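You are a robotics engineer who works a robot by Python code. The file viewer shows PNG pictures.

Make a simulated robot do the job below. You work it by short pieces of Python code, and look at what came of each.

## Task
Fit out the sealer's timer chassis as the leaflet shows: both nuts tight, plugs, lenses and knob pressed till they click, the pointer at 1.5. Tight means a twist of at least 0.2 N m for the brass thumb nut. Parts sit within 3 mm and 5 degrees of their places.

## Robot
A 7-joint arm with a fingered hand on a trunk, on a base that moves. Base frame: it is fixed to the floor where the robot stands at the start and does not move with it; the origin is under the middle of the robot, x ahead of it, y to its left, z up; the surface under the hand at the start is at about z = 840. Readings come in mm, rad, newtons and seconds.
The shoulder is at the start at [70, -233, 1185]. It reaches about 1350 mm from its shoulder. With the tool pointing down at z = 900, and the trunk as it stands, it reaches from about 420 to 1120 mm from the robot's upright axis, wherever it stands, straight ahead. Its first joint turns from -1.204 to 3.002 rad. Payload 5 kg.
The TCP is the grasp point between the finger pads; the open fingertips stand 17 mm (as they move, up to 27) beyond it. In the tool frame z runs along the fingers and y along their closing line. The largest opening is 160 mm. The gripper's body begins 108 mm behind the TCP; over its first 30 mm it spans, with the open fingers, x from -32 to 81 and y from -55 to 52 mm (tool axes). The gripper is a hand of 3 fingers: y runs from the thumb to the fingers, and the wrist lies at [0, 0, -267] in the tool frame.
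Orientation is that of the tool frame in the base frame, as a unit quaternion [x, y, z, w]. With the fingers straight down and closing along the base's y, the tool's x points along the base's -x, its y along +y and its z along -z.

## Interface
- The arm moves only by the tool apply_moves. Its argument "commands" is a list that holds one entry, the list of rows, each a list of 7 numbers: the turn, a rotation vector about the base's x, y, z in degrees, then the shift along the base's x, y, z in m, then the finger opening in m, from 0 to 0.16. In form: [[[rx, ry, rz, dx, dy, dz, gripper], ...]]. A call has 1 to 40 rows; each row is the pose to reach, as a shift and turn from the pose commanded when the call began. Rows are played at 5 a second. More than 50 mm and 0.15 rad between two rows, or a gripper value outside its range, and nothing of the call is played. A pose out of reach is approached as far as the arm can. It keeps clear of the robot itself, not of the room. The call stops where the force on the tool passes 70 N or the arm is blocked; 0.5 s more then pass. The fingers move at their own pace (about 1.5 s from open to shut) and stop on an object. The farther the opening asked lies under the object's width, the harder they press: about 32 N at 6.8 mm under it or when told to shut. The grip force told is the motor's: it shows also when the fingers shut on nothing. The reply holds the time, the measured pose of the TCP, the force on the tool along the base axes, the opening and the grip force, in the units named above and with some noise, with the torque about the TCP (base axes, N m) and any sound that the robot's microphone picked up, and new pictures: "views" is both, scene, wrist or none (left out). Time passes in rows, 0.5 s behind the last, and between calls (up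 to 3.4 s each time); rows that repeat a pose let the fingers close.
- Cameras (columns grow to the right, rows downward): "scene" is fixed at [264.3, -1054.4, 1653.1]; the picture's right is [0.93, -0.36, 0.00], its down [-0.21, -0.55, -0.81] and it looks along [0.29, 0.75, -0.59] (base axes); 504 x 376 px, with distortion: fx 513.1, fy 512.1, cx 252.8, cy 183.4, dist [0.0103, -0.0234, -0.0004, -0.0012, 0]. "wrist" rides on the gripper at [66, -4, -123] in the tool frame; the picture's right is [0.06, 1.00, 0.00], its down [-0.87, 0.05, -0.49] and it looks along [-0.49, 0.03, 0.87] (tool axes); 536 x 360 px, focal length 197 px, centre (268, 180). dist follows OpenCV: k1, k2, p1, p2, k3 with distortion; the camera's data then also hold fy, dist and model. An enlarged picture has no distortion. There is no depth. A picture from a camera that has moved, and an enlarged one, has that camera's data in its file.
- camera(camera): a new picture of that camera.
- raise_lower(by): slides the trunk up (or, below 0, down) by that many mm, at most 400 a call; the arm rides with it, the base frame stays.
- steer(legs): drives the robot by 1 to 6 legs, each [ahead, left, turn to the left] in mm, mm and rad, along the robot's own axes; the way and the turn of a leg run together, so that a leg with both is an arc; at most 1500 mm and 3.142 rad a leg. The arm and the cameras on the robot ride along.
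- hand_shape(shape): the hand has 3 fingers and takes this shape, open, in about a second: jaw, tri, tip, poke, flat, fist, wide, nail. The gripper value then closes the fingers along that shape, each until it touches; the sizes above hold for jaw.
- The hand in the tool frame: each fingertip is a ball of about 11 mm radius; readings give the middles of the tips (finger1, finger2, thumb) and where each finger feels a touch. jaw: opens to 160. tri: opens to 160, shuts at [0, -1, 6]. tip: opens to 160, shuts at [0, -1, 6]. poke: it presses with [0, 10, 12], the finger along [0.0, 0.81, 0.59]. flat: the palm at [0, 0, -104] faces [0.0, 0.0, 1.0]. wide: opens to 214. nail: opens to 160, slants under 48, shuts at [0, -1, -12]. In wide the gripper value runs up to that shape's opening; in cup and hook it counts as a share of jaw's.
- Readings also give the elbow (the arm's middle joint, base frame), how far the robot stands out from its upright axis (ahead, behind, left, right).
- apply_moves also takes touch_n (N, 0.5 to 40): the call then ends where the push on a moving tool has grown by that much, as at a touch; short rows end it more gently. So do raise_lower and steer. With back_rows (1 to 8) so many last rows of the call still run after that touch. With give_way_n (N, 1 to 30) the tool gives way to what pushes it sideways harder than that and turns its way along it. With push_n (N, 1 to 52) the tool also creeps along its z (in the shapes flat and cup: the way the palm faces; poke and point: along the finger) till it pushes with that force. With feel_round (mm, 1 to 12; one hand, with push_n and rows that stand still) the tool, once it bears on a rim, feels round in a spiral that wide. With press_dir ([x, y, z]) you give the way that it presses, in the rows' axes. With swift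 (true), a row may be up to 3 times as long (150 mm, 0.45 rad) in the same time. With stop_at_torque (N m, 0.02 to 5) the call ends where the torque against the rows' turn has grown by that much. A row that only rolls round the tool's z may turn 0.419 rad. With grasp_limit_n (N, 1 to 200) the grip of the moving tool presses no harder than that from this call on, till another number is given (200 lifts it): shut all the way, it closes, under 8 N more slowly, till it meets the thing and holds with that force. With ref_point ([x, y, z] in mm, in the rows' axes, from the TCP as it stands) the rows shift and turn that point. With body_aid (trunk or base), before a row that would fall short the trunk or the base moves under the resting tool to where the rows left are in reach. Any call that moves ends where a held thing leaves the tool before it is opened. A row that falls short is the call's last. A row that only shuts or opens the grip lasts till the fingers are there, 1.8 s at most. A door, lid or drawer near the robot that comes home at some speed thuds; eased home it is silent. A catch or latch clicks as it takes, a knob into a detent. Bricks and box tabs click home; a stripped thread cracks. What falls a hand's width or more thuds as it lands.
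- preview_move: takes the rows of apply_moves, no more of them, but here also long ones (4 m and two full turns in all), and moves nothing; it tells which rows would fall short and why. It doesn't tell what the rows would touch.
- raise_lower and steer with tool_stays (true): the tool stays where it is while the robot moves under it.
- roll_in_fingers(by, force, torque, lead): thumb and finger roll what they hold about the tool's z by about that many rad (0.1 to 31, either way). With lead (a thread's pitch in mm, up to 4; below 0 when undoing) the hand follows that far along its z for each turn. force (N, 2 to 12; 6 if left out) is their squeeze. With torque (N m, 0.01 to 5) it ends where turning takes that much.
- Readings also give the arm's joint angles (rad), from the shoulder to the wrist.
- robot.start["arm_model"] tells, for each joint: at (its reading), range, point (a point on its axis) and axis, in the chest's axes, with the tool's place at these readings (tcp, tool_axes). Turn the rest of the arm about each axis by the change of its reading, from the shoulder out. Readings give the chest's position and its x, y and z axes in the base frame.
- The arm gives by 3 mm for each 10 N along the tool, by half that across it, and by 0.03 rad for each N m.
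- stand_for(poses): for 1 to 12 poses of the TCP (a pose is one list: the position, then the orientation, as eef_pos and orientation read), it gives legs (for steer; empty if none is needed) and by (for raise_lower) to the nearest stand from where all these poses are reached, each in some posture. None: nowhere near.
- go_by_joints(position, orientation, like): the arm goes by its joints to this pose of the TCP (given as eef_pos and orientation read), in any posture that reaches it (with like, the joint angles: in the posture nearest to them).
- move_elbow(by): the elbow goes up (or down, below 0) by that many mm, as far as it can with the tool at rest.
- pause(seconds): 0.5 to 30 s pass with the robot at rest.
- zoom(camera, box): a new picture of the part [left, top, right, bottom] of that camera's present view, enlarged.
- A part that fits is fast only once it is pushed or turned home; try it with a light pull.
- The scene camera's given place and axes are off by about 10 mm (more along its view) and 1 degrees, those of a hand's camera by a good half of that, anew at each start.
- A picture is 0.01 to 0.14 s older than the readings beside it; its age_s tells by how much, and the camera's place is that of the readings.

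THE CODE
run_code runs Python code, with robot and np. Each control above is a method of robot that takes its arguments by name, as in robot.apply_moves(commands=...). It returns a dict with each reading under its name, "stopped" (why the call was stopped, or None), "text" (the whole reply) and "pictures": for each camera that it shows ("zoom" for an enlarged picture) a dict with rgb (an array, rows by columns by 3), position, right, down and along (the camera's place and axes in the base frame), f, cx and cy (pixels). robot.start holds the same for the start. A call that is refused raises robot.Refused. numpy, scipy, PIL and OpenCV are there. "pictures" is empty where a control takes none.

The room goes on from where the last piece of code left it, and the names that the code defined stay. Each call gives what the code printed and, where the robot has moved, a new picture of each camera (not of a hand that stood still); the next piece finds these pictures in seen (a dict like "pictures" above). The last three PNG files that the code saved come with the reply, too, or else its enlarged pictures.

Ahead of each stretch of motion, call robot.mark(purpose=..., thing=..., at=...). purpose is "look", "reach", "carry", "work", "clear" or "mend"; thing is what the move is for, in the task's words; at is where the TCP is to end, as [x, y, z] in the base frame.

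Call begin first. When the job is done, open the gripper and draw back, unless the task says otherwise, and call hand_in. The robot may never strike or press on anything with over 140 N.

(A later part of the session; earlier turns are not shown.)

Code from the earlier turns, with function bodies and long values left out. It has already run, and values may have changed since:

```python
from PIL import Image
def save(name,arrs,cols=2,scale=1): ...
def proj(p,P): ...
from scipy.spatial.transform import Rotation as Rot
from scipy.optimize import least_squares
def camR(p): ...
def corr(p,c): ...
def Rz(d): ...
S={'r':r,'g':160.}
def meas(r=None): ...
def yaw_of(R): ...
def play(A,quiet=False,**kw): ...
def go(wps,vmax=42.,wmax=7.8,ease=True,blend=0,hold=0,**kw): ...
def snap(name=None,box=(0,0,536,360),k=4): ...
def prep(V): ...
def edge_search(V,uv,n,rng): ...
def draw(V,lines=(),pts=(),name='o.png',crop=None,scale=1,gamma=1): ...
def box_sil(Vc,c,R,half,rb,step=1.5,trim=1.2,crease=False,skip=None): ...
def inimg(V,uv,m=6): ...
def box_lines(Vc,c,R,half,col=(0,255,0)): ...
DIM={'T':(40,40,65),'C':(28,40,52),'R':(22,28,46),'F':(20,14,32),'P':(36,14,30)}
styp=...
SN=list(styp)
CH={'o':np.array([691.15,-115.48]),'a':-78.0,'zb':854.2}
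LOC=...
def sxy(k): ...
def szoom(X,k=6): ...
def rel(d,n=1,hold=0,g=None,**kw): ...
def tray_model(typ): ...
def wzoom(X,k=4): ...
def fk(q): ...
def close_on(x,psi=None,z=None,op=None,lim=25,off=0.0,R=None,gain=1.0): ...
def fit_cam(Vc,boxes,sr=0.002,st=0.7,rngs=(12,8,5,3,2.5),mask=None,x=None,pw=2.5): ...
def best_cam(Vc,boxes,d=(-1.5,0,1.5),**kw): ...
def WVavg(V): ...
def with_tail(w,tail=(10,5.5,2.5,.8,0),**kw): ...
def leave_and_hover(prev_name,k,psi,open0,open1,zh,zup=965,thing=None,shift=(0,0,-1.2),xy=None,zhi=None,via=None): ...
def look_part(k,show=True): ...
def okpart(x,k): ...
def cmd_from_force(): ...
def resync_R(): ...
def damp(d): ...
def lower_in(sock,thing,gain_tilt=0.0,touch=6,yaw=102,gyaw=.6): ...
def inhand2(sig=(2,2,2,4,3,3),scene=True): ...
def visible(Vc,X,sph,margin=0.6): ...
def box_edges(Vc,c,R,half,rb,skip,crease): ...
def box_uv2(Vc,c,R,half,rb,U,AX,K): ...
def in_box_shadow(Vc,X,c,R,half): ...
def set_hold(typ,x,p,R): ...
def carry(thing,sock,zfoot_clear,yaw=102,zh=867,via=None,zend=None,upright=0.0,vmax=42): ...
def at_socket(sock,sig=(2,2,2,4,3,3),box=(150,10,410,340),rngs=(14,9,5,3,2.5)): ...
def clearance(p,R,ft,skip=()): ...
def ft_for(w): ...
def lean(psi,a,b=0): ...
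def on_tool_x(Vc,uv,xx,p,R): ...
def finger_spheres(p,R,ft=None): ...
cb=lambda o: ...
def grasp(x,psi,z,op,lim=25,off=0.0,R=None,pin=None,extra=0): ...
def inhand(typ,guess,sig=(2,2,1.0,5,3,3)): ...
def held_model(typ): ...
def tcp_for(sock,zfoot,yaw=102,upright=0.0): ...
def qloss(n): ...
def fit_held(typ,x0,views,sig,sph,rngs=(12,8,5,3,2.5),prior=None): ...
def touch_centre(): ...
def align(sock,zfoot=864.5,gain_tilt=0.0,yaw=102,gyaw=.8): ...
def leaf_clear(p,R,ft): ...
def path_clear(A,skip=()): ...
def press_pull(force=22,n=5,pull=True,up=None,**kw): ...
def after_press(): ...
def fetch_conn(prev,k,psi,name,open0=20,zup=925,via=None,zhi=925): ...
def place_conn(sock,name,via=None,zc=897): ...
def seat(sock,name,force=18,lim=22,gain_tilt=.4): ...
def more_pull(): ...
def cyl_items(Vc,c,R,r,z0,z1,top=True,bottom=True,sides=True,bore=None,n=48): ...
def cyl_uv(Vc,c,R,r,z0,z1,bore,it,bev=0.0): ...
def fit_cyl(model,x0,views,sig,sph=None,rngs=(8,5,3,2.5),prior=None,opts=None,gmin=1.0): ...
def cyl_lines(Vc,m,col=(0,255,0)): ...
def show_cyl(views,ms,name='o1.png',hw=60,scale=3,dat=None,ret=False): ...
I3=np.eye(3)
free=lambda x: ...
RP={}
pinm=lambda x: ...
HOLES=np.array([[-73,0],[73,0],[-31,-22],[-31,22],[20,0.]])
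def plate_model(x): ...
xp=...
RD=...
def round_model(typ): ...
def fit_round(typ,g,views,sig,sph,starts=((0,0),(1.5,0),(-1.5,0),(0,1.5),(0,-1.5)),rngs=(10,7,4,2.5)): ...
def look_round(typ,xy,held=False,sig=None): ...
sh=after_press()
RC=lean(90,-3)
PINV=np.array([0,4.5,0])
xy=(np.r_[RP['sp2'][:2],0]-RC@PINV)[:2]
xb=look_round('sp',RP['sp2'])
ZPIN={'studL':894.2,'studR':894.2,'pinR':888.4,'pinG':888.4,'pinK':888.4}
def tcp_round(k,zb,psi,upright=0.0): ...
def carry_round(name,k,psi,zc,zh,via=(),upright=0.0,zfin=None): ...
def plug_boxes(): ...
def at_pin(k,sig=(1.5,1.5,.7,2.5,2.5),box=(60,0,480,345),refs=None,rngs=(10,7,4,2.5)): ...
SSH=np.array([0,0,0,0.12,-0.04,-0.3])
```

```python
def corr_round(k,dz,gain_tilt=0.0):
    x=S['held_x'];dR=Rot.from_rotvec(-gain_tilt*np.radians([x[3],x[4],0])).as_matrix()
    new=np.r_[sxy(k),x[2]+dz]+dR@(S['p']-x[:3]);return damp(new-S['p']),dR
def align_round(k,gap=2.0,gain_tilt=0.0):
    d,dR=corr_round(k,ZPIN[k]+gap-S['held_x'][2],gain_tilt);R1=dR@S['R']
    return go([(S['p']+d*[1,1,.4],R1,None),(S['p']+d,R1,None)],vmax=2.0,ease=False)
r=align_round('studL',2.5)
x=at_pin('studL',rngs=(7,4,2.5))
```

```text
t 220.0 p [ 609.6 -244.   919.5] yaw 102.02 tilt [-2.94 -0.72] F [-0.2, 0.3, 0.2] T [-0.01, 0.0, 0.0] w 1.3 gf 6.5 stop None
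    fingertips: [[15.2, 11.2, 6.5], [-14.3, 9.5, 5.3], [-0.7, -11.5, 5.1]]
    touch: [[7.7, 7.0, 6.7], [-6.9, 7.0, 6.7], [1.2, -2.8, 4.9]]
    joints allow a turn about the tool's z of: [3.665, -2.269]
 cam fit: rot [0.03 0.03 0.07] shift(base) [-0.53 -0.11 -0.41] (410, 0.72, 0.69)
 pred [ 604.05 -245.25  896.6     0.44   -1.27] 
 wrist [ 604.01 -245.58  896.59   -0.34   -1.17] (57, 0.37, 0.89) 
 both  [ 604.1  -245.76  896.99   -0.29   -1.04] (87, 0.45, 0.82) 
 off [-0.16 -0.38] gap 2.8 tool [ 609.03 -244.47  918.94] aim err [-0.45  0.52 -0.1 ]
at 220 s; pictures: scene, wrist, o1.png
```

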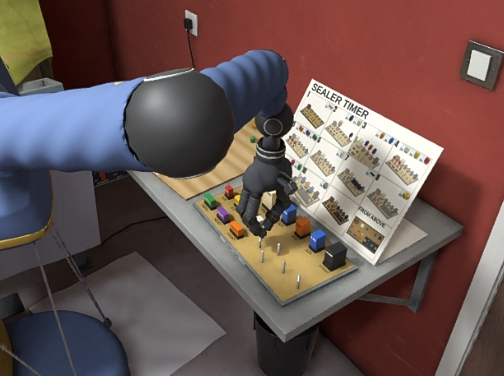

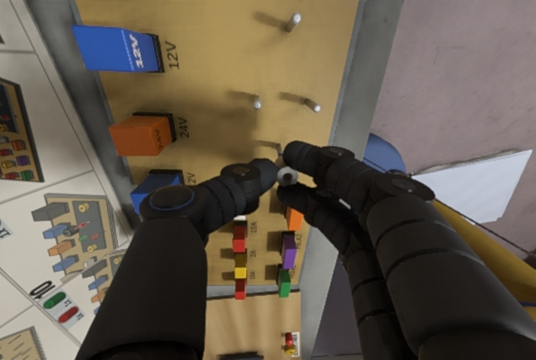

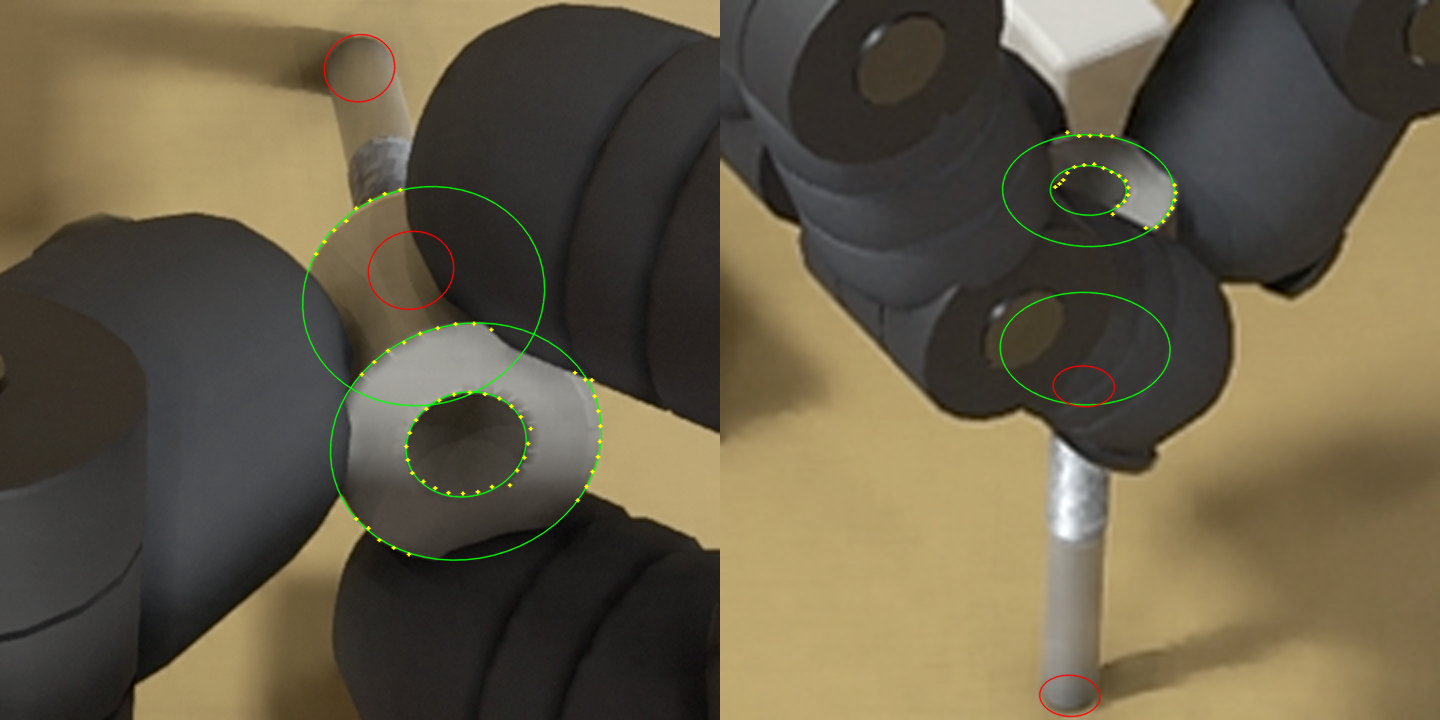

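```python
def slide_on(k,zend,touch=3.0,slow=9):
    d,dR=corr_round(k,0);x=S['held_x'];P1=S['p']+d;f=S['hold'][1]
    gap=x[2]-ZPIN[k];tot=x[2]-zend+2.5
    zs=list(np.arange(2,gap+slow,2.0));zs+=list(np.linspace(zs[-1],tot,max(2,int(np.ceil((tot-zs[-1])/4.5))+1))[1:]) if tot>zs[-1] else []
    zs=[z for z in zs if z<=tot]
    A=np.array([[P1[0],P1[1],P1[2]-z,0,0,0,S['g']] for z in zs])
    r=play(A,touch_n=touch);zb=meas(r)[0][2]-(S['R']@f)[2]*-1;print('part bottom at %.1f'%zb);return zb
zb=slide_on('studL',853.5)
Vs=szoom(np.r_[sxy('studL'),880]);V=wzoom(S['p'],k=5);save('vs.png',[Vs['rgb'],V['rgb']])
```

```text
t 223.1 p [ 608.9 -243.6  873.5] yaw 102.02 tilt [-2.94 -0.72] F [0.1, 0.3, 0.3] T [-0.01, 0.0, 0.02] w 1.3 gf 5.9 stop None
    fingertips: [[15.2, 11.2, 6.5], [-14.3, 9.5, 5.3], [-0.7, -11.5, 5.1]]
    touch: [[7.9, 6.5, 5.1], [-6.9, 7.5, 5.2], [1.6, -2.4, 4.7]]
    joints allow a turn about the tool's z of: [3.665, -2.269]
part bottom at 851.5
at 223 s; pictures: scene, wrist, vs.png
```

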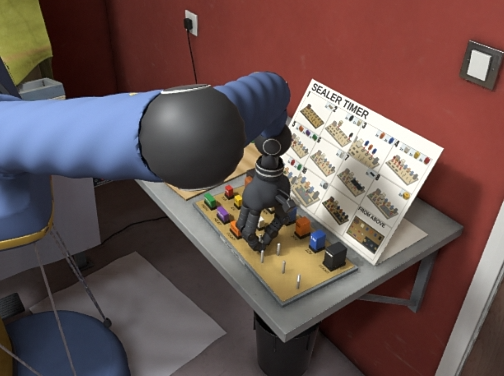

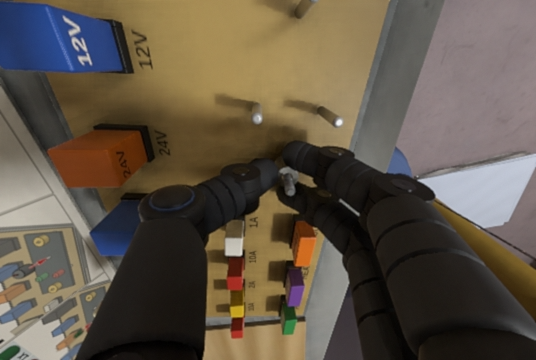

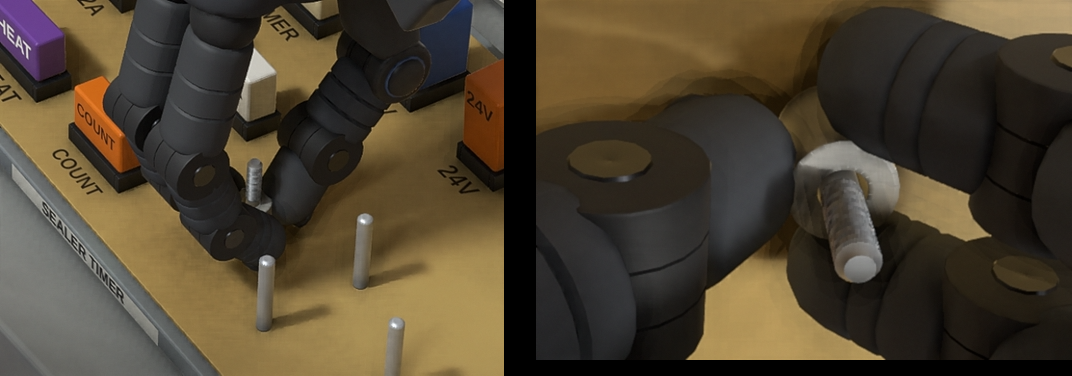

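```python
S['p']=(S['p']+meas()[0])/2
RC=lean(84,-3)
xy=(np.r_[RP['sp1'][:2],0]-RC@PINV)[:2]
r=leave_and_hover('spacer',None,RC,18,22,891,zup=925,thing='spacer',zhi=920,shift=(0,0,.5),xy=xy,via=[([590,20,926],lean(95,-3),22)])
Vs=szoom(np.r_[sxy('studL'),870]);Image.fromarray(Vs['rgb']).resize((1008,752),3).save('vs.png')
xb=look_round('sp',RP['sp1'])
assert np.linalg.norm(xb[:2]-RP['sp1'][:2])<2.5
resync_R()
r=grasp(xb,None,867.3,18,lim=6,R=RC,pin=PINV,extra=2)
x=look_round('sp',xb,held=True)
```

```text
opened 18.3 [-1.7, -0.3, 1.1]
t 228.9 p [643.9 373.2 891.9] yaw 84.16 tilt [-3.07  0.32] F [0.5, 0.4, 0.3] T [0.0, 0.02, 0.0] w 21.0 gf 0.1 stop None
    fingertips: [[14.5, 21.1, 6.5], [-15.4, 21.6, 5.9], [-0.1, -21.7, 5.1]]
    joints allow a turn about the tool's z of: [2.793, -3.316]
sp [638.03 372.41 846.    -0.    -0.  ] (126, 0.27, 0.94) vs map [-1.05  0.3 ] tool [643.72 372.84 890.97] aim err [ 0.17  1.2  -0.03] in tool [ 1.02  3.08 45.21]
t 231.4 p [642.7 371.4 869.1] yaw 84.16 tilt [-3.07  0.32] F [0.7, -0.4, 0.6] T [-0.01, 0.02, -0.01] w 3.0 gf 4.6 stop None
    mean force: [-0.1, 0.13, 0.44]
    fingertips: [[15.1, 9.1, 5.2], [-15.1, 12.8, 6.8], [-0.2, -11.7, 4.0]]
    touch: [[6.0, 7.0, 5.8], [-8.6, 7.0, 6.7], [-2.1, -2.3, 5.1]]
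    joints allow a turn about the tool's z of: [2.793, -3.316]
sp [637.66 373.09 846.21  -1.92  -1.72] (56, 0.28, 0.84) vs map [-0.37  0.68] tool [642.8  371.61 868.28] aim err [ 0.31 -0.33  0.98] in tool [-0.93  4.04 22.33]
at 231 s; pictures: scene, wrist, vs.png, o1.png
```

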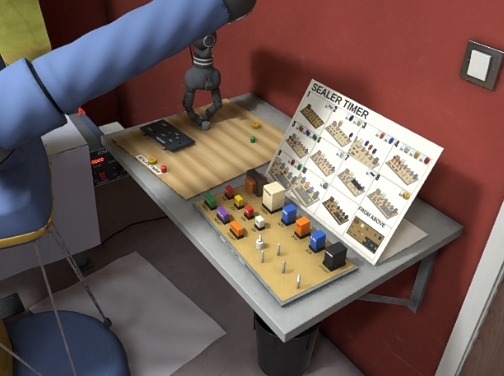

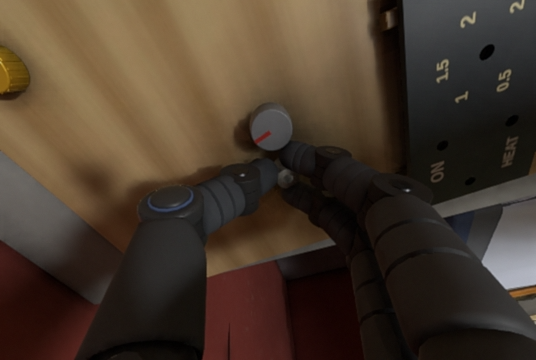

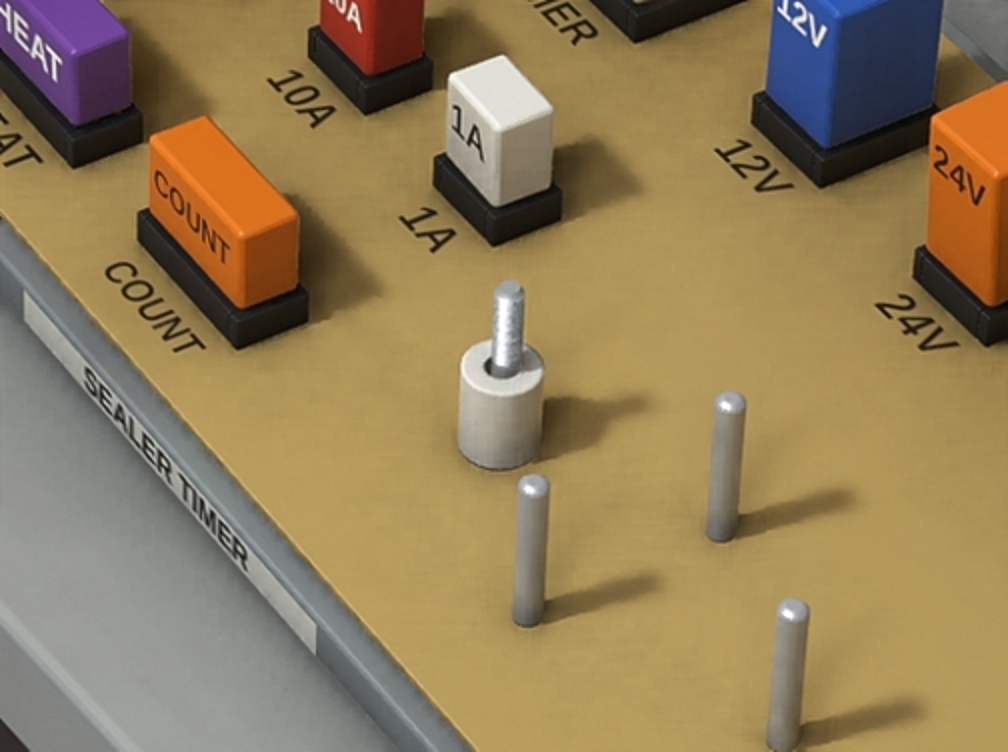

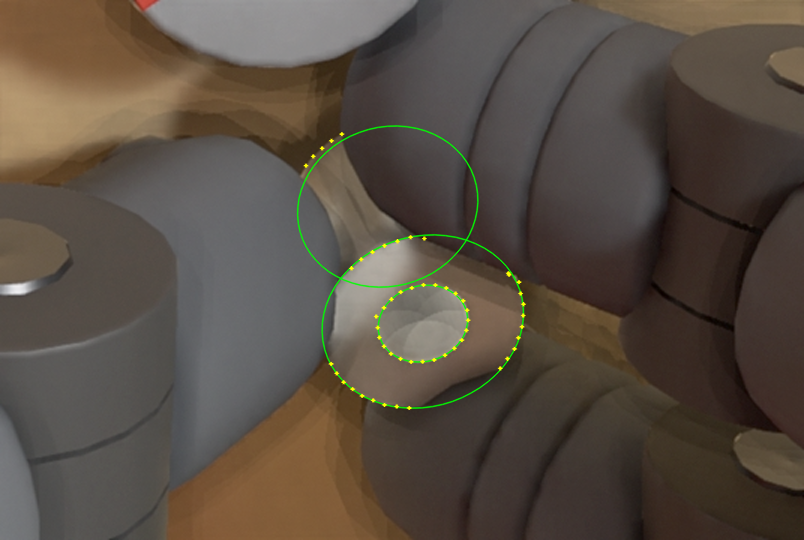

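```python
r=carry_round('spacer','studR',102,910,898.5,via=[(595,0,93)],zfin=852.5,upright=.4)
x=at_pin('studR')
if np.linalg.norm(x[:2]-sxy('studR'))>0.8:
    align_round('studR',2.5);x=at_pin('studR',rngs=(7,4,2.5))
```

```text
(np.float64(109.9), {})
t 236.7 p [ 640.8 -388.1  921.1] yaw 101.68 tilt [-3.63 -0.29] F [0.0, 0.3, 0.6] T [0.0, 0.0, -0.01] w 2.3 gf 3.7 stop None
    fingertips: [[14.9, 9.8, 6.2], [-15.3, 11.8, 7.5], [-0.2, -11.7, 4.0]]
    touch: [[5.8, 7.7, 5.7], [-7.6, 7.6, 6.2], [-2.0, -3.6, 5.4]]
    joints allow a turn about the tool's z of: [4.014, -1.92]
 cam fit: rot [0.01 0.06 0.08] shift(base) [-0.91 -0.46 -0.23] (365, 0.72, 0.71)
 pred [ 634.12 -389.37  898.82   -0.9    -1.54] 
 wrist [ 634.21 -389.4   898.82    0.03   -0.35] (58, 0.23, 0.9) 
 both  [ 634.22 -389.36  898.84    0.14   -0.37] (83, 0.28, 0.84) 
 off [-0.39 -1.17] gap 4.6 tool [ 639.73 -389.36  920.83] aim err [-0.54 -1.15  0.33]
t 237.3 p [ 641.6 -388.1  918.1] yaw 101.68 tilt [-3.63 -0.29] F [0.3, -0.3, -0.4] T [0.03, -0.01, 0.0] w 2.3 gf 4.0 stop None
    fingertips: [[14.9, 9.8, 6.2], [-15.3, 11.8, 7.5], [-0.2, -11.7, 4.0]]
    touch: [[5.7, 7.8, 6.6], [-7.4, 6.9, 5.9], [-2.7, -3.0, 4.8]]
    joints allow a turn about the tool's z of: [4.014, -1.92]
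 cam fit: rot [0.   0.1  0.02] shift(base) [-0.94 -0.65  0.21] (356, 0.65, 0.73)
 pred [ 634.2  -388.38  896.34    0.2    -0.45] 
 wrist [ 634.17 -388.38  896.34    0.24   -0.35] (60, 0.25, 0.88) 
 both  [ 634.24 -388.4   896.5     0.39   -0.44] (86, 0.35, 0.83) 
 off [-0.37 -0.2 ] gap 2.3 tool [ 639.68 -388.41  918.34] aim err [-0.05  0.02 -0.35]
at 237 s; pictures: scene, wrist, o1.png
```

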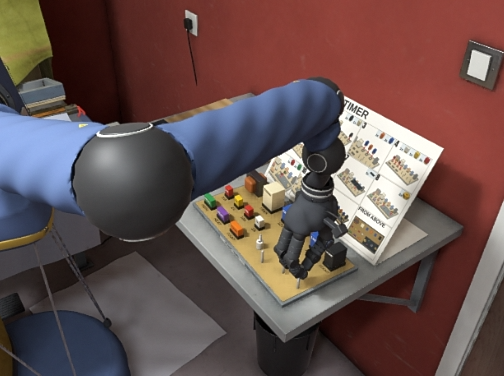

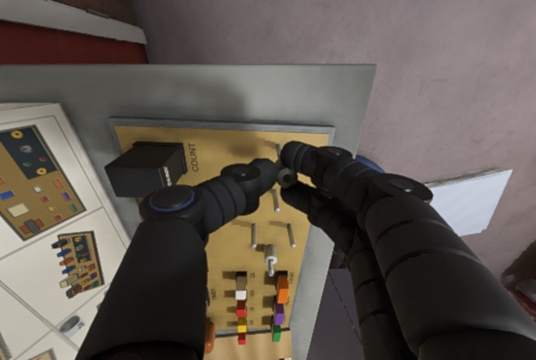

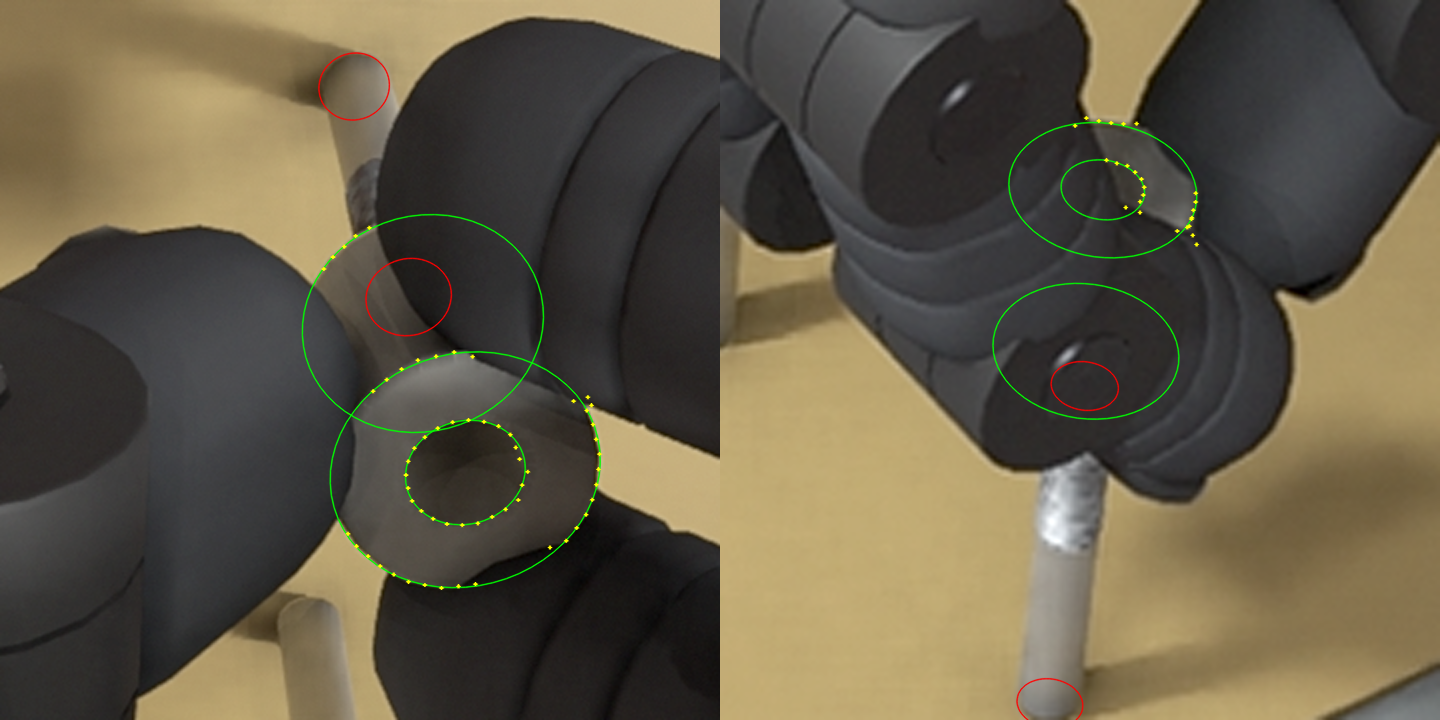

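```python
zb=slide_on('studR',854.3)
Vs=szoom(np.r_[sxy('studR'),880]);V=wzoom(S['p'],k=5);save('vs.png',[Vs['rgb'],V['rgb']])
```

```text
t 240.4 p [ 640.1 -388.6  874.5] yaw 101.68 tilt [-3.63 -0.29] F [1.4, -0.1, 1.2] T [0.02, 0.0, 0.01] w 2.4 gf 4.5 stop None
    fingertips: [[14.9, 9.8, 6.2], [-15.3, 11.8, 7.5], [-0.2, -11.7, 4.0]]
    touch: [[7.4, 8.4, 6.8], [-8.4, 7.2, 6.0], [-2.1, -2.9, 5.6]]
    joints allow a turn about the tool's z of: [4.014, -1.92]
part bottom at 852.7
at 240 s; pictures: scene, wrist, vs.png
```

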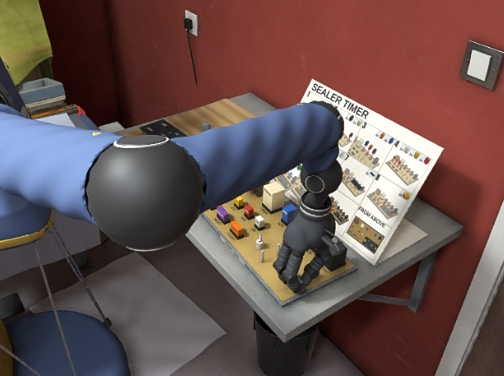

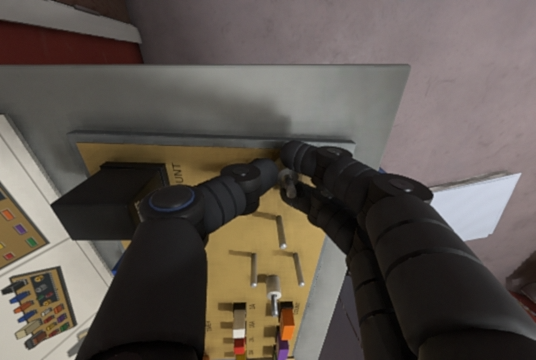

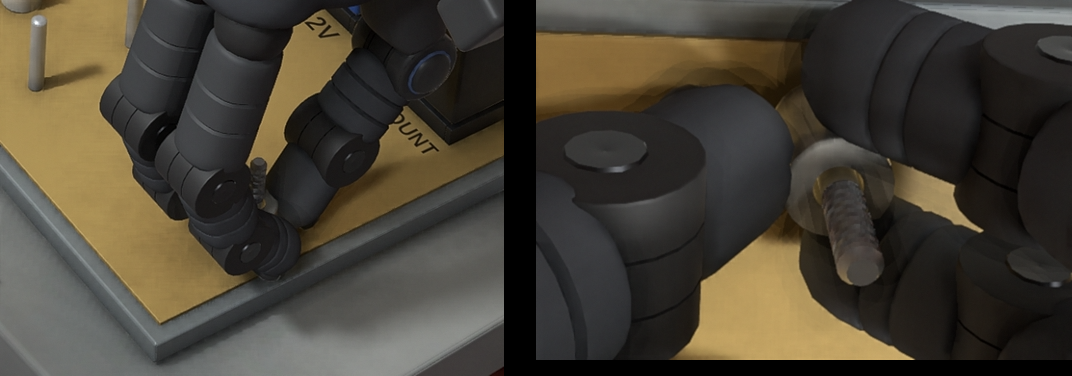

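```python
S['p']=(S['p']+meas()[0])/2
psiP=xp[2]+180
r=leave_and_hover('spacer',None,lean(psiP,0),18,102,888,zup=925,thing='front plate',zhi=920,shift=(0,0,.5),xy=xp[:2],via=[([575,-150,930],lean(105,-2),40)])
Vs=szoom(np.r_[sxy('pinK')+[0,20],870],k=4);Image.fromarray(Vs['rgb']).resize((1008,752),3).save('vs.png')
VP=snap(None,box=(130,0,420,290),k=4);W,p,R=WVavg(VP)
PLD=[177.6,88.0,5.0]
def plate_m(x):
    R=Rot.from_rotvec(np.radians([x[4],x[5],0])).as_matrix()@Rz(x[3]);c=np.array(x[:3])
    return c,R
def fit_plate(g,views,sig,sph,rngs=(12,8,5,3,2.5),free_r=False):
    x=np.array(g,float);x0=x.copy();sig=np.array(sig,float);half=np.array(PLD)/2
    A=np.linspace(0,2*np.pi,32,endpoint=False);itH=np.c_[np.zeros(32),A]
    for rng in rngs:
        c,R=plate_m(x);data=[]
        for Vc in views:
            sc=max(.6,Vc['f']/np.linalg.norm(c-Vc['position'])/6.0);cb=c-R[:,2]*half[2]
            U,AX=box_sil(Vc,cb,R,half,.4,step=2.5);K=np.zeros(len(U),bool);uv,n,X=box_uv2(Vc,cb,R,half,.4,U,AX,K)
            ok=inimg(Vc,uv)&visible(Vc,X,sph,2)
            if ok.sum()>2:
                e,gg=edge_search(Vc,uv[ok],n[ok],max(2,rng*sc));k=gg>1.5;data.append((Vc,-1,(U[ok][k],AX[ok][k],K[ok][k]),e[k],sc))
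            for j,h in enumerate(HOLES):
                uv,n,X=cyl_uv(Vc,c+R@np.r_[h,0],R,HR[0],0,0,None,itH);ok=inimg(Vc,uv)&visible(Vc,X,sph,2)
                if ok.sum()>5:
                    e,gg=edge_search(Vc,uv[ok],n[ok],max(2,min(rng,6)*sc));k=gg>.6;data.append((Vc,j,itH[ok][k],e[k],sc))
        def res(x):
            c,R=plate_m(x);r=[(x-x0)/sig*2]
            for Vc,j,it,e,sc in data:
                if not len(e): continue
                uv,n,_=box_uv2(Vc,c-R[:,2]*half[2],R,half,.4,*it) if j<0 else cyl_uv(Vc,c+R@np.r_[HOLES[j],0],R,HR[0],0,0,None,it)
                r.append(((uv-e)*n).sum(1)/sc)
            return np.concatenate(r)
        s=least_squares(res,x,loss=qloss(6),f_scale=max(.7,rng/4));x=s.x
    rr=np.abs(s.fun[6:]);return x,(len(rr),round(float(np.median(rr)),2),round(float((rr<1.2).mean()),2)),data
HR=[3.9]
def plate_lines(Vc,x):
    c,R=plate_m(x);ln=box_lines(Vc,c-R[:,2]*PLD[2]/2,R,np.array(PLD)/2)
    for h in HOLES: ln+=cyl_lines(Vc,dict(c=c+R@np.r_[h,0],R=R,r=HR[0],z0=0,z1=0))
    return ln
xq,q,dat=fit_plate([xp[0],xp[1],860.4,xp[2],0,0],[W],[2,2,1,1,.3,.3],finger_spheres(p,R));print(xq,q,'tool',p,'aim err',p-S['p'],'yaw',yaw_of(R))
draw(W,plate_lines(W,xq),pts=[(d[3],(255,255,0)) for d in dat if len(d[3])],name='o1.png',gamma=.7,scale=1.2);S['p']=p
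```

```text
opened 20.4 [0.1, -0.6, 3.3]
t 247.4 p [516.8 320.9 887.2] yaw 109.95 tilt [-0.07 -0.09] F [0.0, -0.2, -0.4] T [-0.04, 0.0, -0.04] w 100.8 gf 0.0 stop None
    fingertips: [[15.4, 61.7, 8.1], [-15.3, 60.7, 5.4], [0.1, -62.7, 5.2]]
    joints allow a turn about the tool's z of: [2.967, -3.316]
[515.41 321.77 860.87 -69.95  -0.03  -0.16] (364, 0.43, 0.92) tool [516.82 321.23 886.75] aim err [-0.02  0.58 -1.25] yaw 109.86827629997525
at 247 s; pictures: scene, wrist, vs.png, o1.png
```

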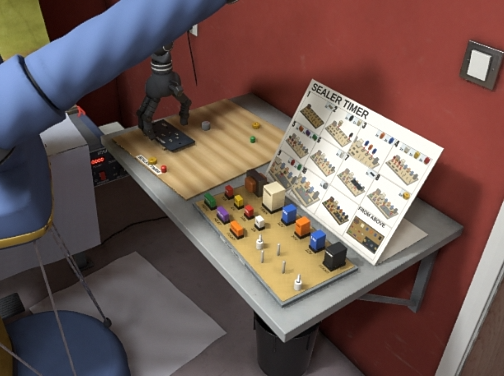

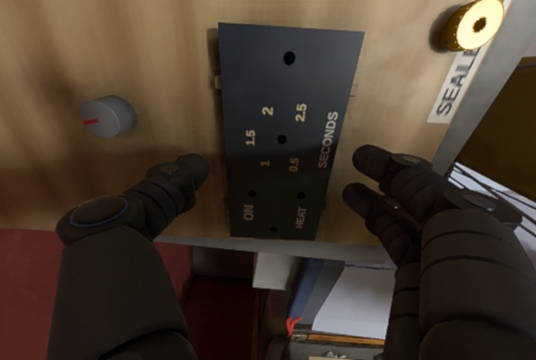

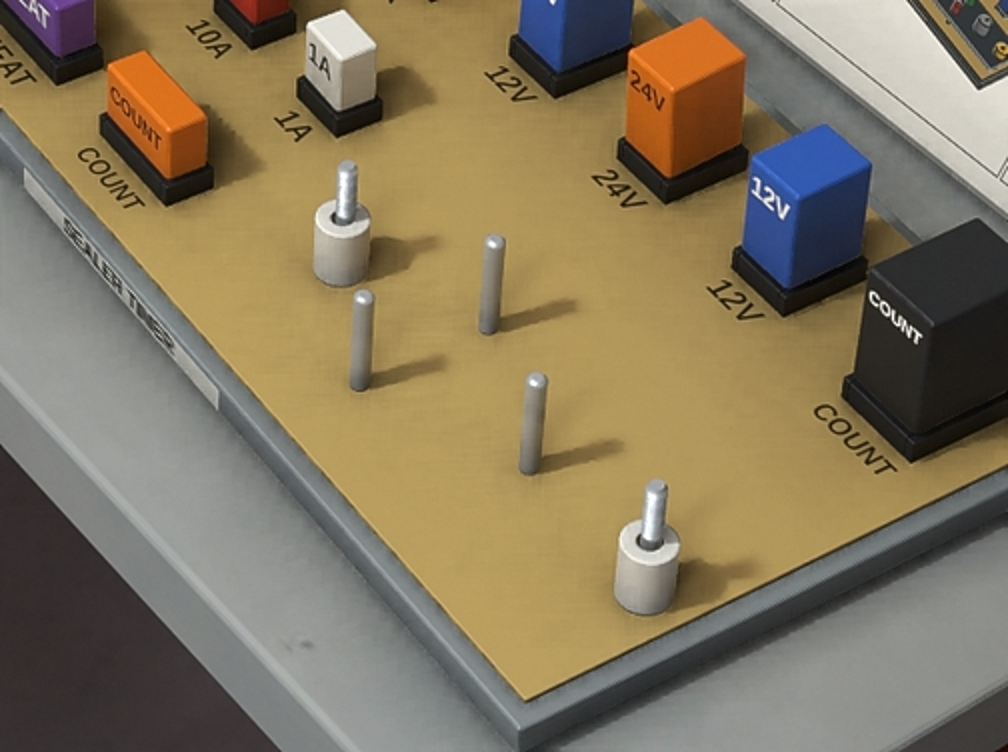

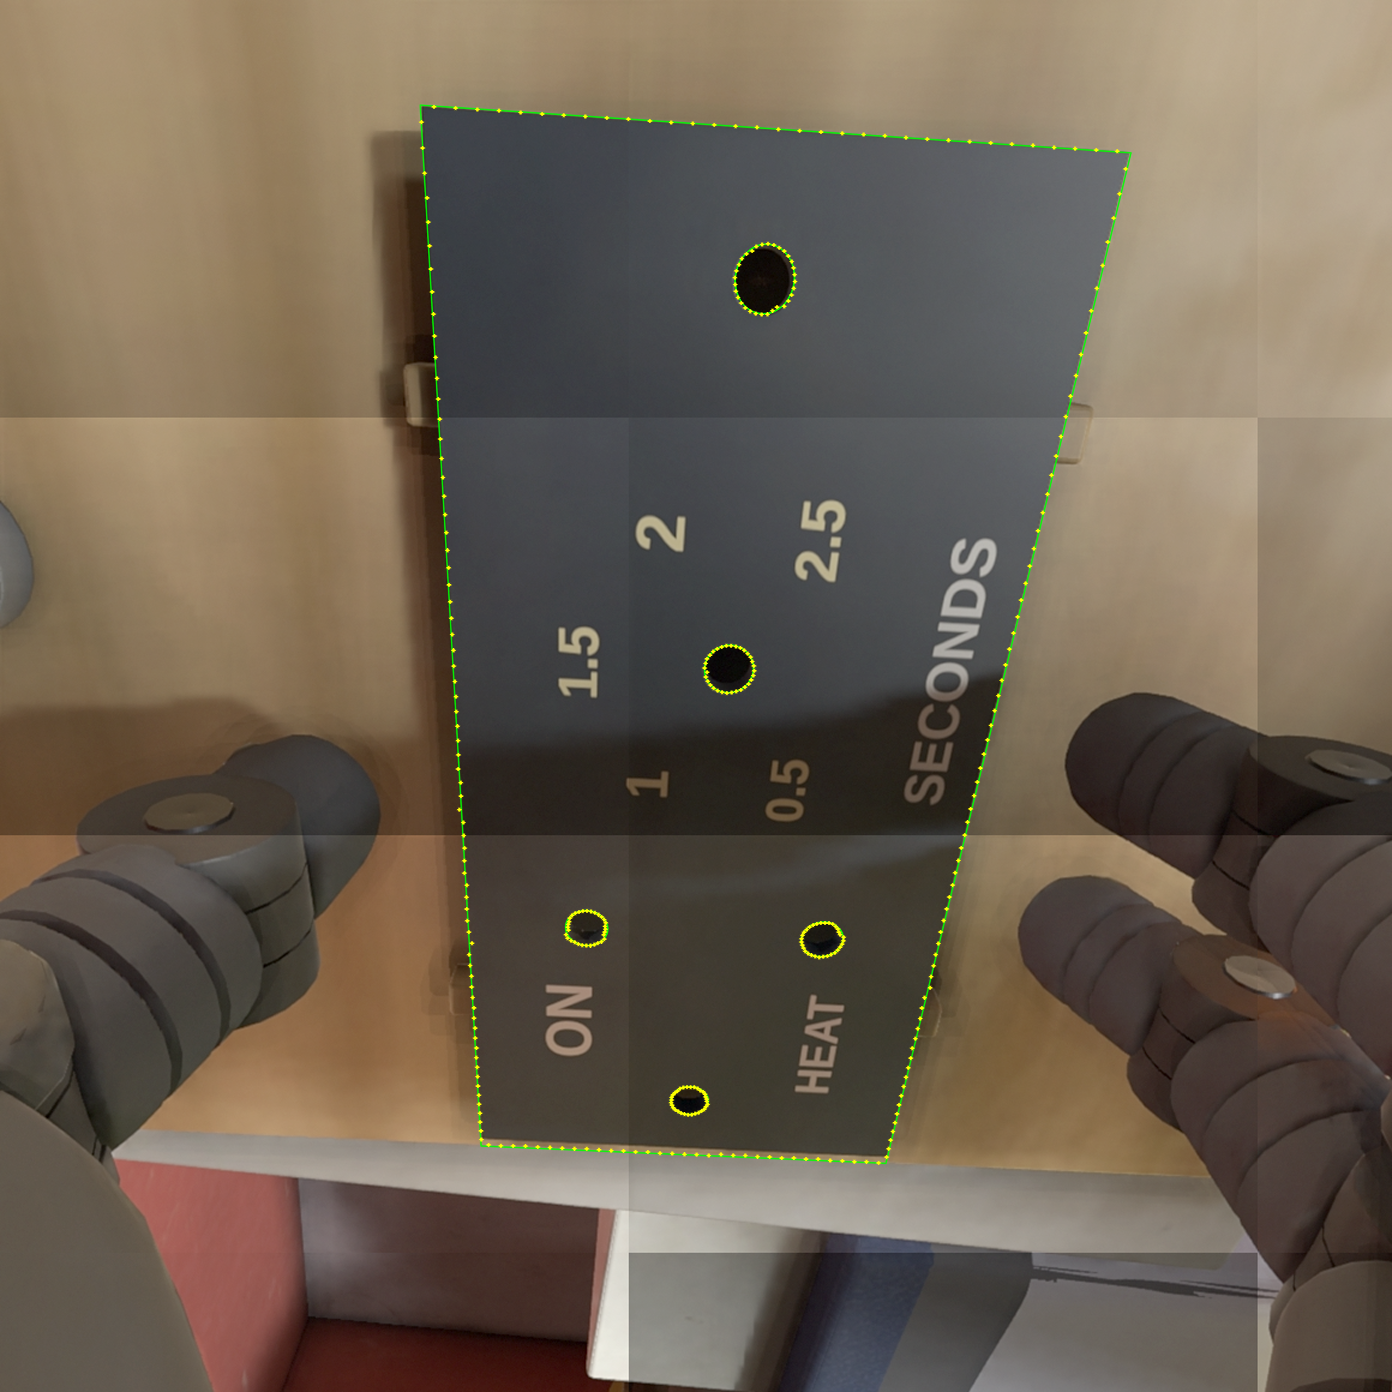

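```python
resync_R()
R=lean(xq[3]+180,-0.2);t=np.array([xq[0],xq[1],0.])+R[:,1]*[1,1,0]*0.5;t[:2]=S['p'][:2]+damp(np.r_[t[:2]-S['p'][:2],0])[:2]
robot.mark(purpose='reach',thing='front plate',at=[float(t[0]),float(t[1]),866.])
r=go([([t[0],t[1],878],R,98),([t[0],t[1],870],R,97)],vmax=5,ease=False,quiet=True)
r=rel([0,0,-7],n=4,touch_n=2.5)
Vs=szoom(np.r_[xq[:2],860],k=6);Image.fromarray(Vs['rgb']).resize((1008,752),3).save('vs.png')
```

```text
t 250.0 p [515.1 321.8 865.8] yaw 109.95 tilt [-0.23 -0.12] F [0.3, 0.0, 0.3] T [0.0, 0.02, 0.02] w 97.2 gf 0.0 stop stopped in row 4: the force on the tool changed by as much as was asked; the commanded pose now lies on the row's line, as far along as the tool got
    fingertips: [[14.9, 59.5, 7.2], [-15.1, 59.0, 5.9], [0.6, -59.7, 3.9]]
    touch: [[15.2, 61.1, 18.7], -, -]
    joints allow a turn about the tool's z of: [2.967, -3.142]
    stopped in row 4: the force on the tool changed by as much as was asked; the commanded pose now lies on the row's line, as far along as the tool got
at 250 s; pictures: scene, wrist, vs.png
```

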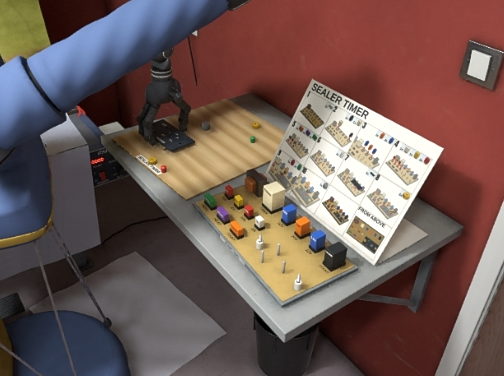

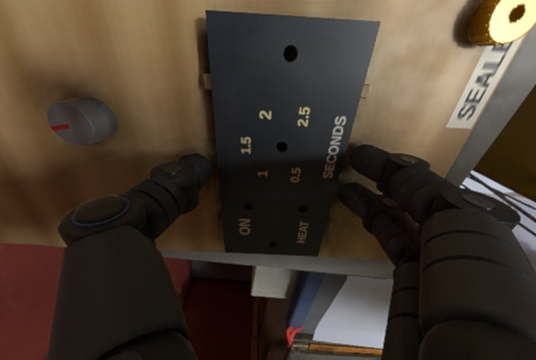

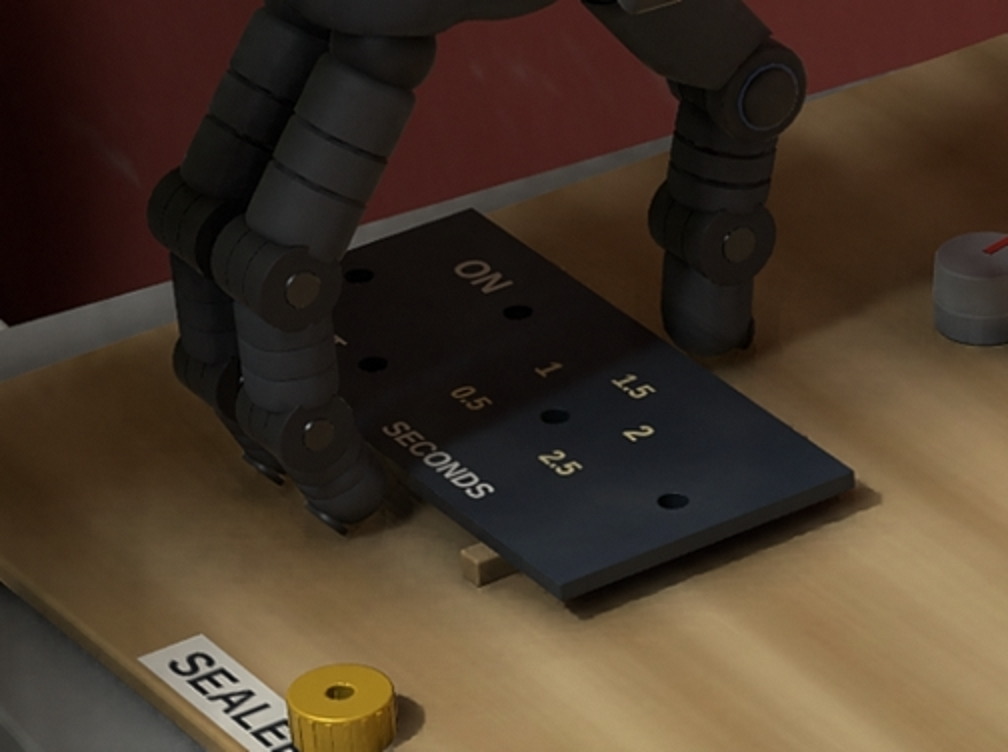

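```python
S['R']=R
A=np.array([[*S['p'],*(Rot.from_matrix(lean(xq[3]+180,-0.8)@R.T).as_rotvec()),g] for g in(92,0,0)])
r=play(A,grasp_limit_n=15)
def look_plate(g,sig,box=(130,0,420,290)):
    V=snap(None,box=box,k=4);W,p,R=WVavg(V)
    x,q,dat=fit_plate(g,[W],sig,finger_spheres(p,R));c,Rp=plate_m(x)
    S['hold']=('plate',R.T@(c-p),R.T@Rp);print('plate',x,q,'in tool',S['hold'][1],'tool',p,'aim err',p-S['p'])
    draw(W,plate_lines(W,x),pts=[(d[3],(255,255,0)) for d in dat if len(d[3])],name='o1.png',gamma=.7,scale=.8);S['p']=(S['p']+p)/2
    return x
xq2=look_plate(xq,[2,2,1,1,1,1])
```

```text
t 251.2 p [516.4 322.  866. ] yaw 109.95 tilt [-0.23 -0.12] F [-0.1, -0.1, 0.2] T [-0.02, 0.03, 0.03] w 82.4 gf 15.6 stop None
    mean force: [0.05, 0.16, -0.08]
    fingertips: [[14.9, 53.3, 6.0], [-14.8, 53.1, 6.5], [-0.1, -52.4, 4.9]]
    touch: [[15.7, 45.0, 7.5], [-16.1, 45.5, 5.7], [0.7, -43.5, 4.7]]
    joints allow a turn about the tool's z of: [2.967, -3.142]
plate [516.24 321.28 860.88 -69.91   0.06  -0.39] (315, 0.34, 0.9) in tool [0.98 0.44 5.12] tool [516.33 322.36 865.99] aim err [1.23 0.56 0.19]
at 251 s; pictures: scene, wrist, o1.png
```

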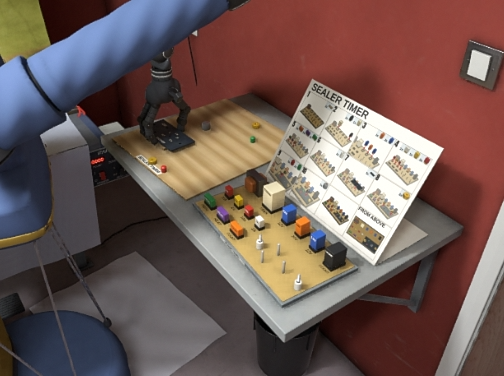

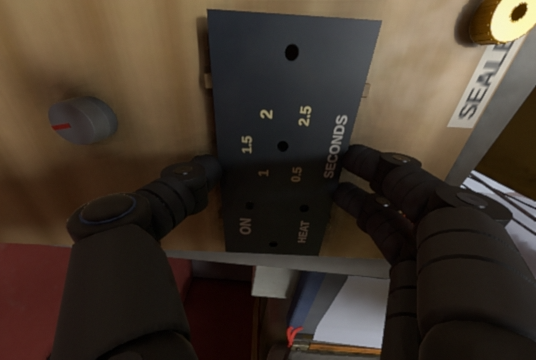

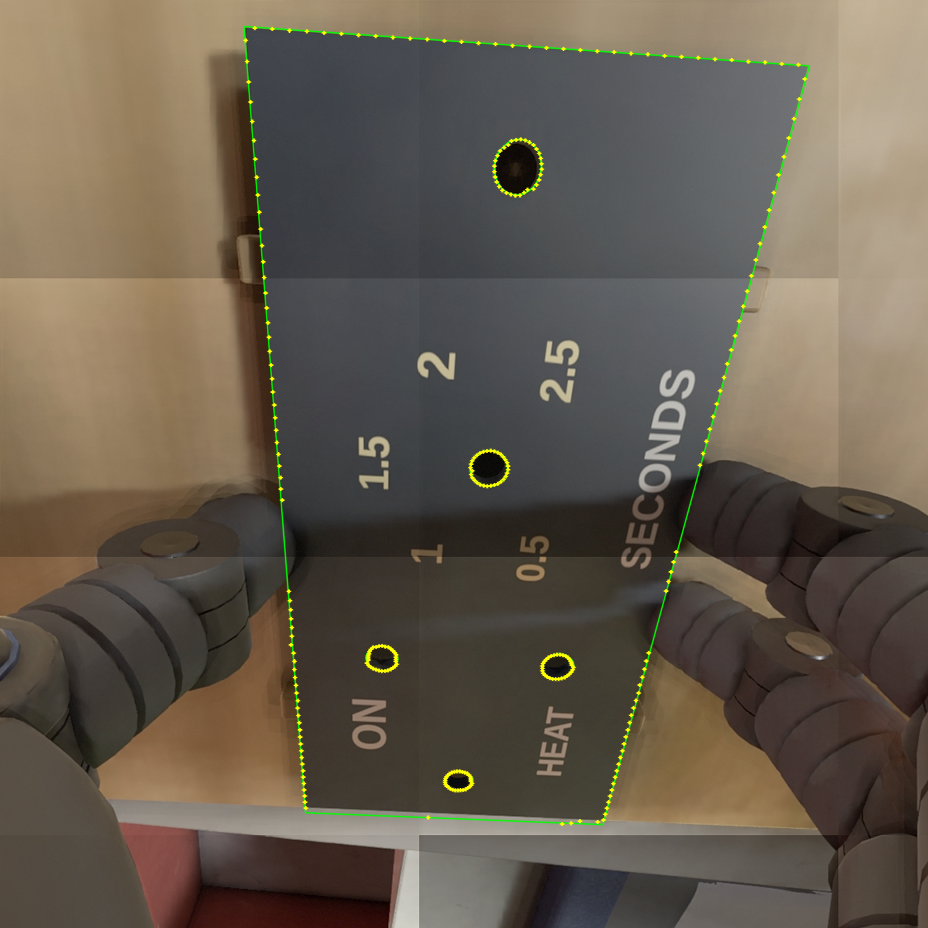

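```python
LOC['plate']=(182,-112)
typ,f,Rp=S['hold'];Rw=S['R']@Rp;a=np.degrees(np.arctan2(Rw[1,0],Rw[0,0]))
R=Rz(CH['a']-a)@S['R'];t=np.r_[sxy('plate'),905.5]-R@f;p=S['p'].copy()
w=[([p[0],p[1],935],None,None),([560,-60,937],Rz((CH['a']-a)*.7)@S['R'],None),([t[0],t[1],935],R,None),(t,R,None)]
A=with_tail(w,blend=.7,vmax=36);A=np.r_[[[*(p+[0,0,5]),0,0,0,0]],A]
robot.mark(purpose='carry',thing='front plate',at=[float(t[0]),float(t[1]),885.])
r=play(A)
def at_plate(sig=(1.5,1.5,1,1,1.5,1.5)):
    typ,f,Rp=S['hold']
    V=snap(None,box=(20,0,440,345),k=4);W0,p,R=WVavg(V)
    W=best_cam(W0,plug_boxes());Rd=camR(W)@camR(W0).T;p=W['position']+Rd@(p-W0['position']);R=Rd@R
    Rw=R@Rp;g=np.r_[p+R@f,np.degrees([np.arctan2(Rw[1,0],Rw[0,0]),-Rw[1,2],Rw[0,2]])];sph=finger_spheres(p,R)
    Vs=corr(szoom(np.r_[sxy('plate'),895],k=4),SSH)
    xw,qw,_=fit_plate(g,[W],sig,sph)
    x,q,dat=fit_plate(xw,[W,Vs],sig,sph,rngs=(6,4,2.5));c,Rq=plate_m(x)
    print(' pred',g,'\n wrist',xw,qw,'\n both ',x,q,'tool',p,'aim err',p-S['p'])
    for k,h in(('studL',HOLES[0]),('studR',HOLES[1])):
        X=c+Rq@np.r_[h,-PLD[2]];print(' ',k,'off',X[:2]-sxy(k),'gap %.1f'%(X[2]-ZPIN[k]))
    pins=lambda Vc:sum([cyl_lines(Vc,dict(c=np.r_[sxy(k),0],R=I3,r=2.6,z0=ZPIN[k]-.5,z1=ZPIN[k]-.5),(255,0,0)) for k in ZPIN],[])
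    u=proj(W,c)
    a=draw(W,plate_lines(W,x)+pins(W)+sum([box_lines(W,*b[:3],(0,255,255)) for b in plug_boxes()],[]),name=None,gamma=.7,scale=.8)
    b=draw(Vs,plate_lines(Vs,x)+pins(Vs),name='o2.png',gamma=.7,scale=2.5);Image.fromarray(a).save('o1.png')
    S['p']=p;S['held_x']=x;S['hold']=(typ,R.T@(c-p),R.T@Rq);S['W']=W
    return x
x=at_plate()
```

```text
t 256.9 p [ 620.  -316.9  910.5] yaw 101.77 tilt [-0.39 -0.12] F [-0.2, 0.7, -1.8] T [-0.01, 0.02, 0.01] w 82.0 gf 14.7 stop None
    fingertips: [[14.9, 51.8, 6.1], [-16.2, 52.5, 5.9], [0.3, -51.9, 4.5]]
    touch: [[15.1, 43.6, 5.9], [-15.0, 44.4, 5.7], [-0.4, -43.6, 5.7]]
    joints allow a turn about the tool's z of: [3.84, -2.094]
 cam fit: rot [ 0.    0.04 -0.04] shift(base) [-0.75 -0.03  0.79] (505, 0.74, 0.73)
 pred [ 618.94 -318.28  905.6   -78.02   -0.17    0.  ] 
 wrist [ 619.23 -318.33  905.24  -78.04   -0.32    0.45] (331, 0.3, 0.88) 
 both  [ 619.28 -318.36  905.21  -78.04   -0.28    0.68] (596, 0.4, 0.84) tool [ 619.22 -317.21  910.71] aim err [-0.52 -1.49  0.1 ]
  studL off [-0.16 -1.59] gap 5.8
  studR off [-0.27 -1.61] gap 6.2
at 257 s; pictures: scene, wrist, o2.png, o1.png
```

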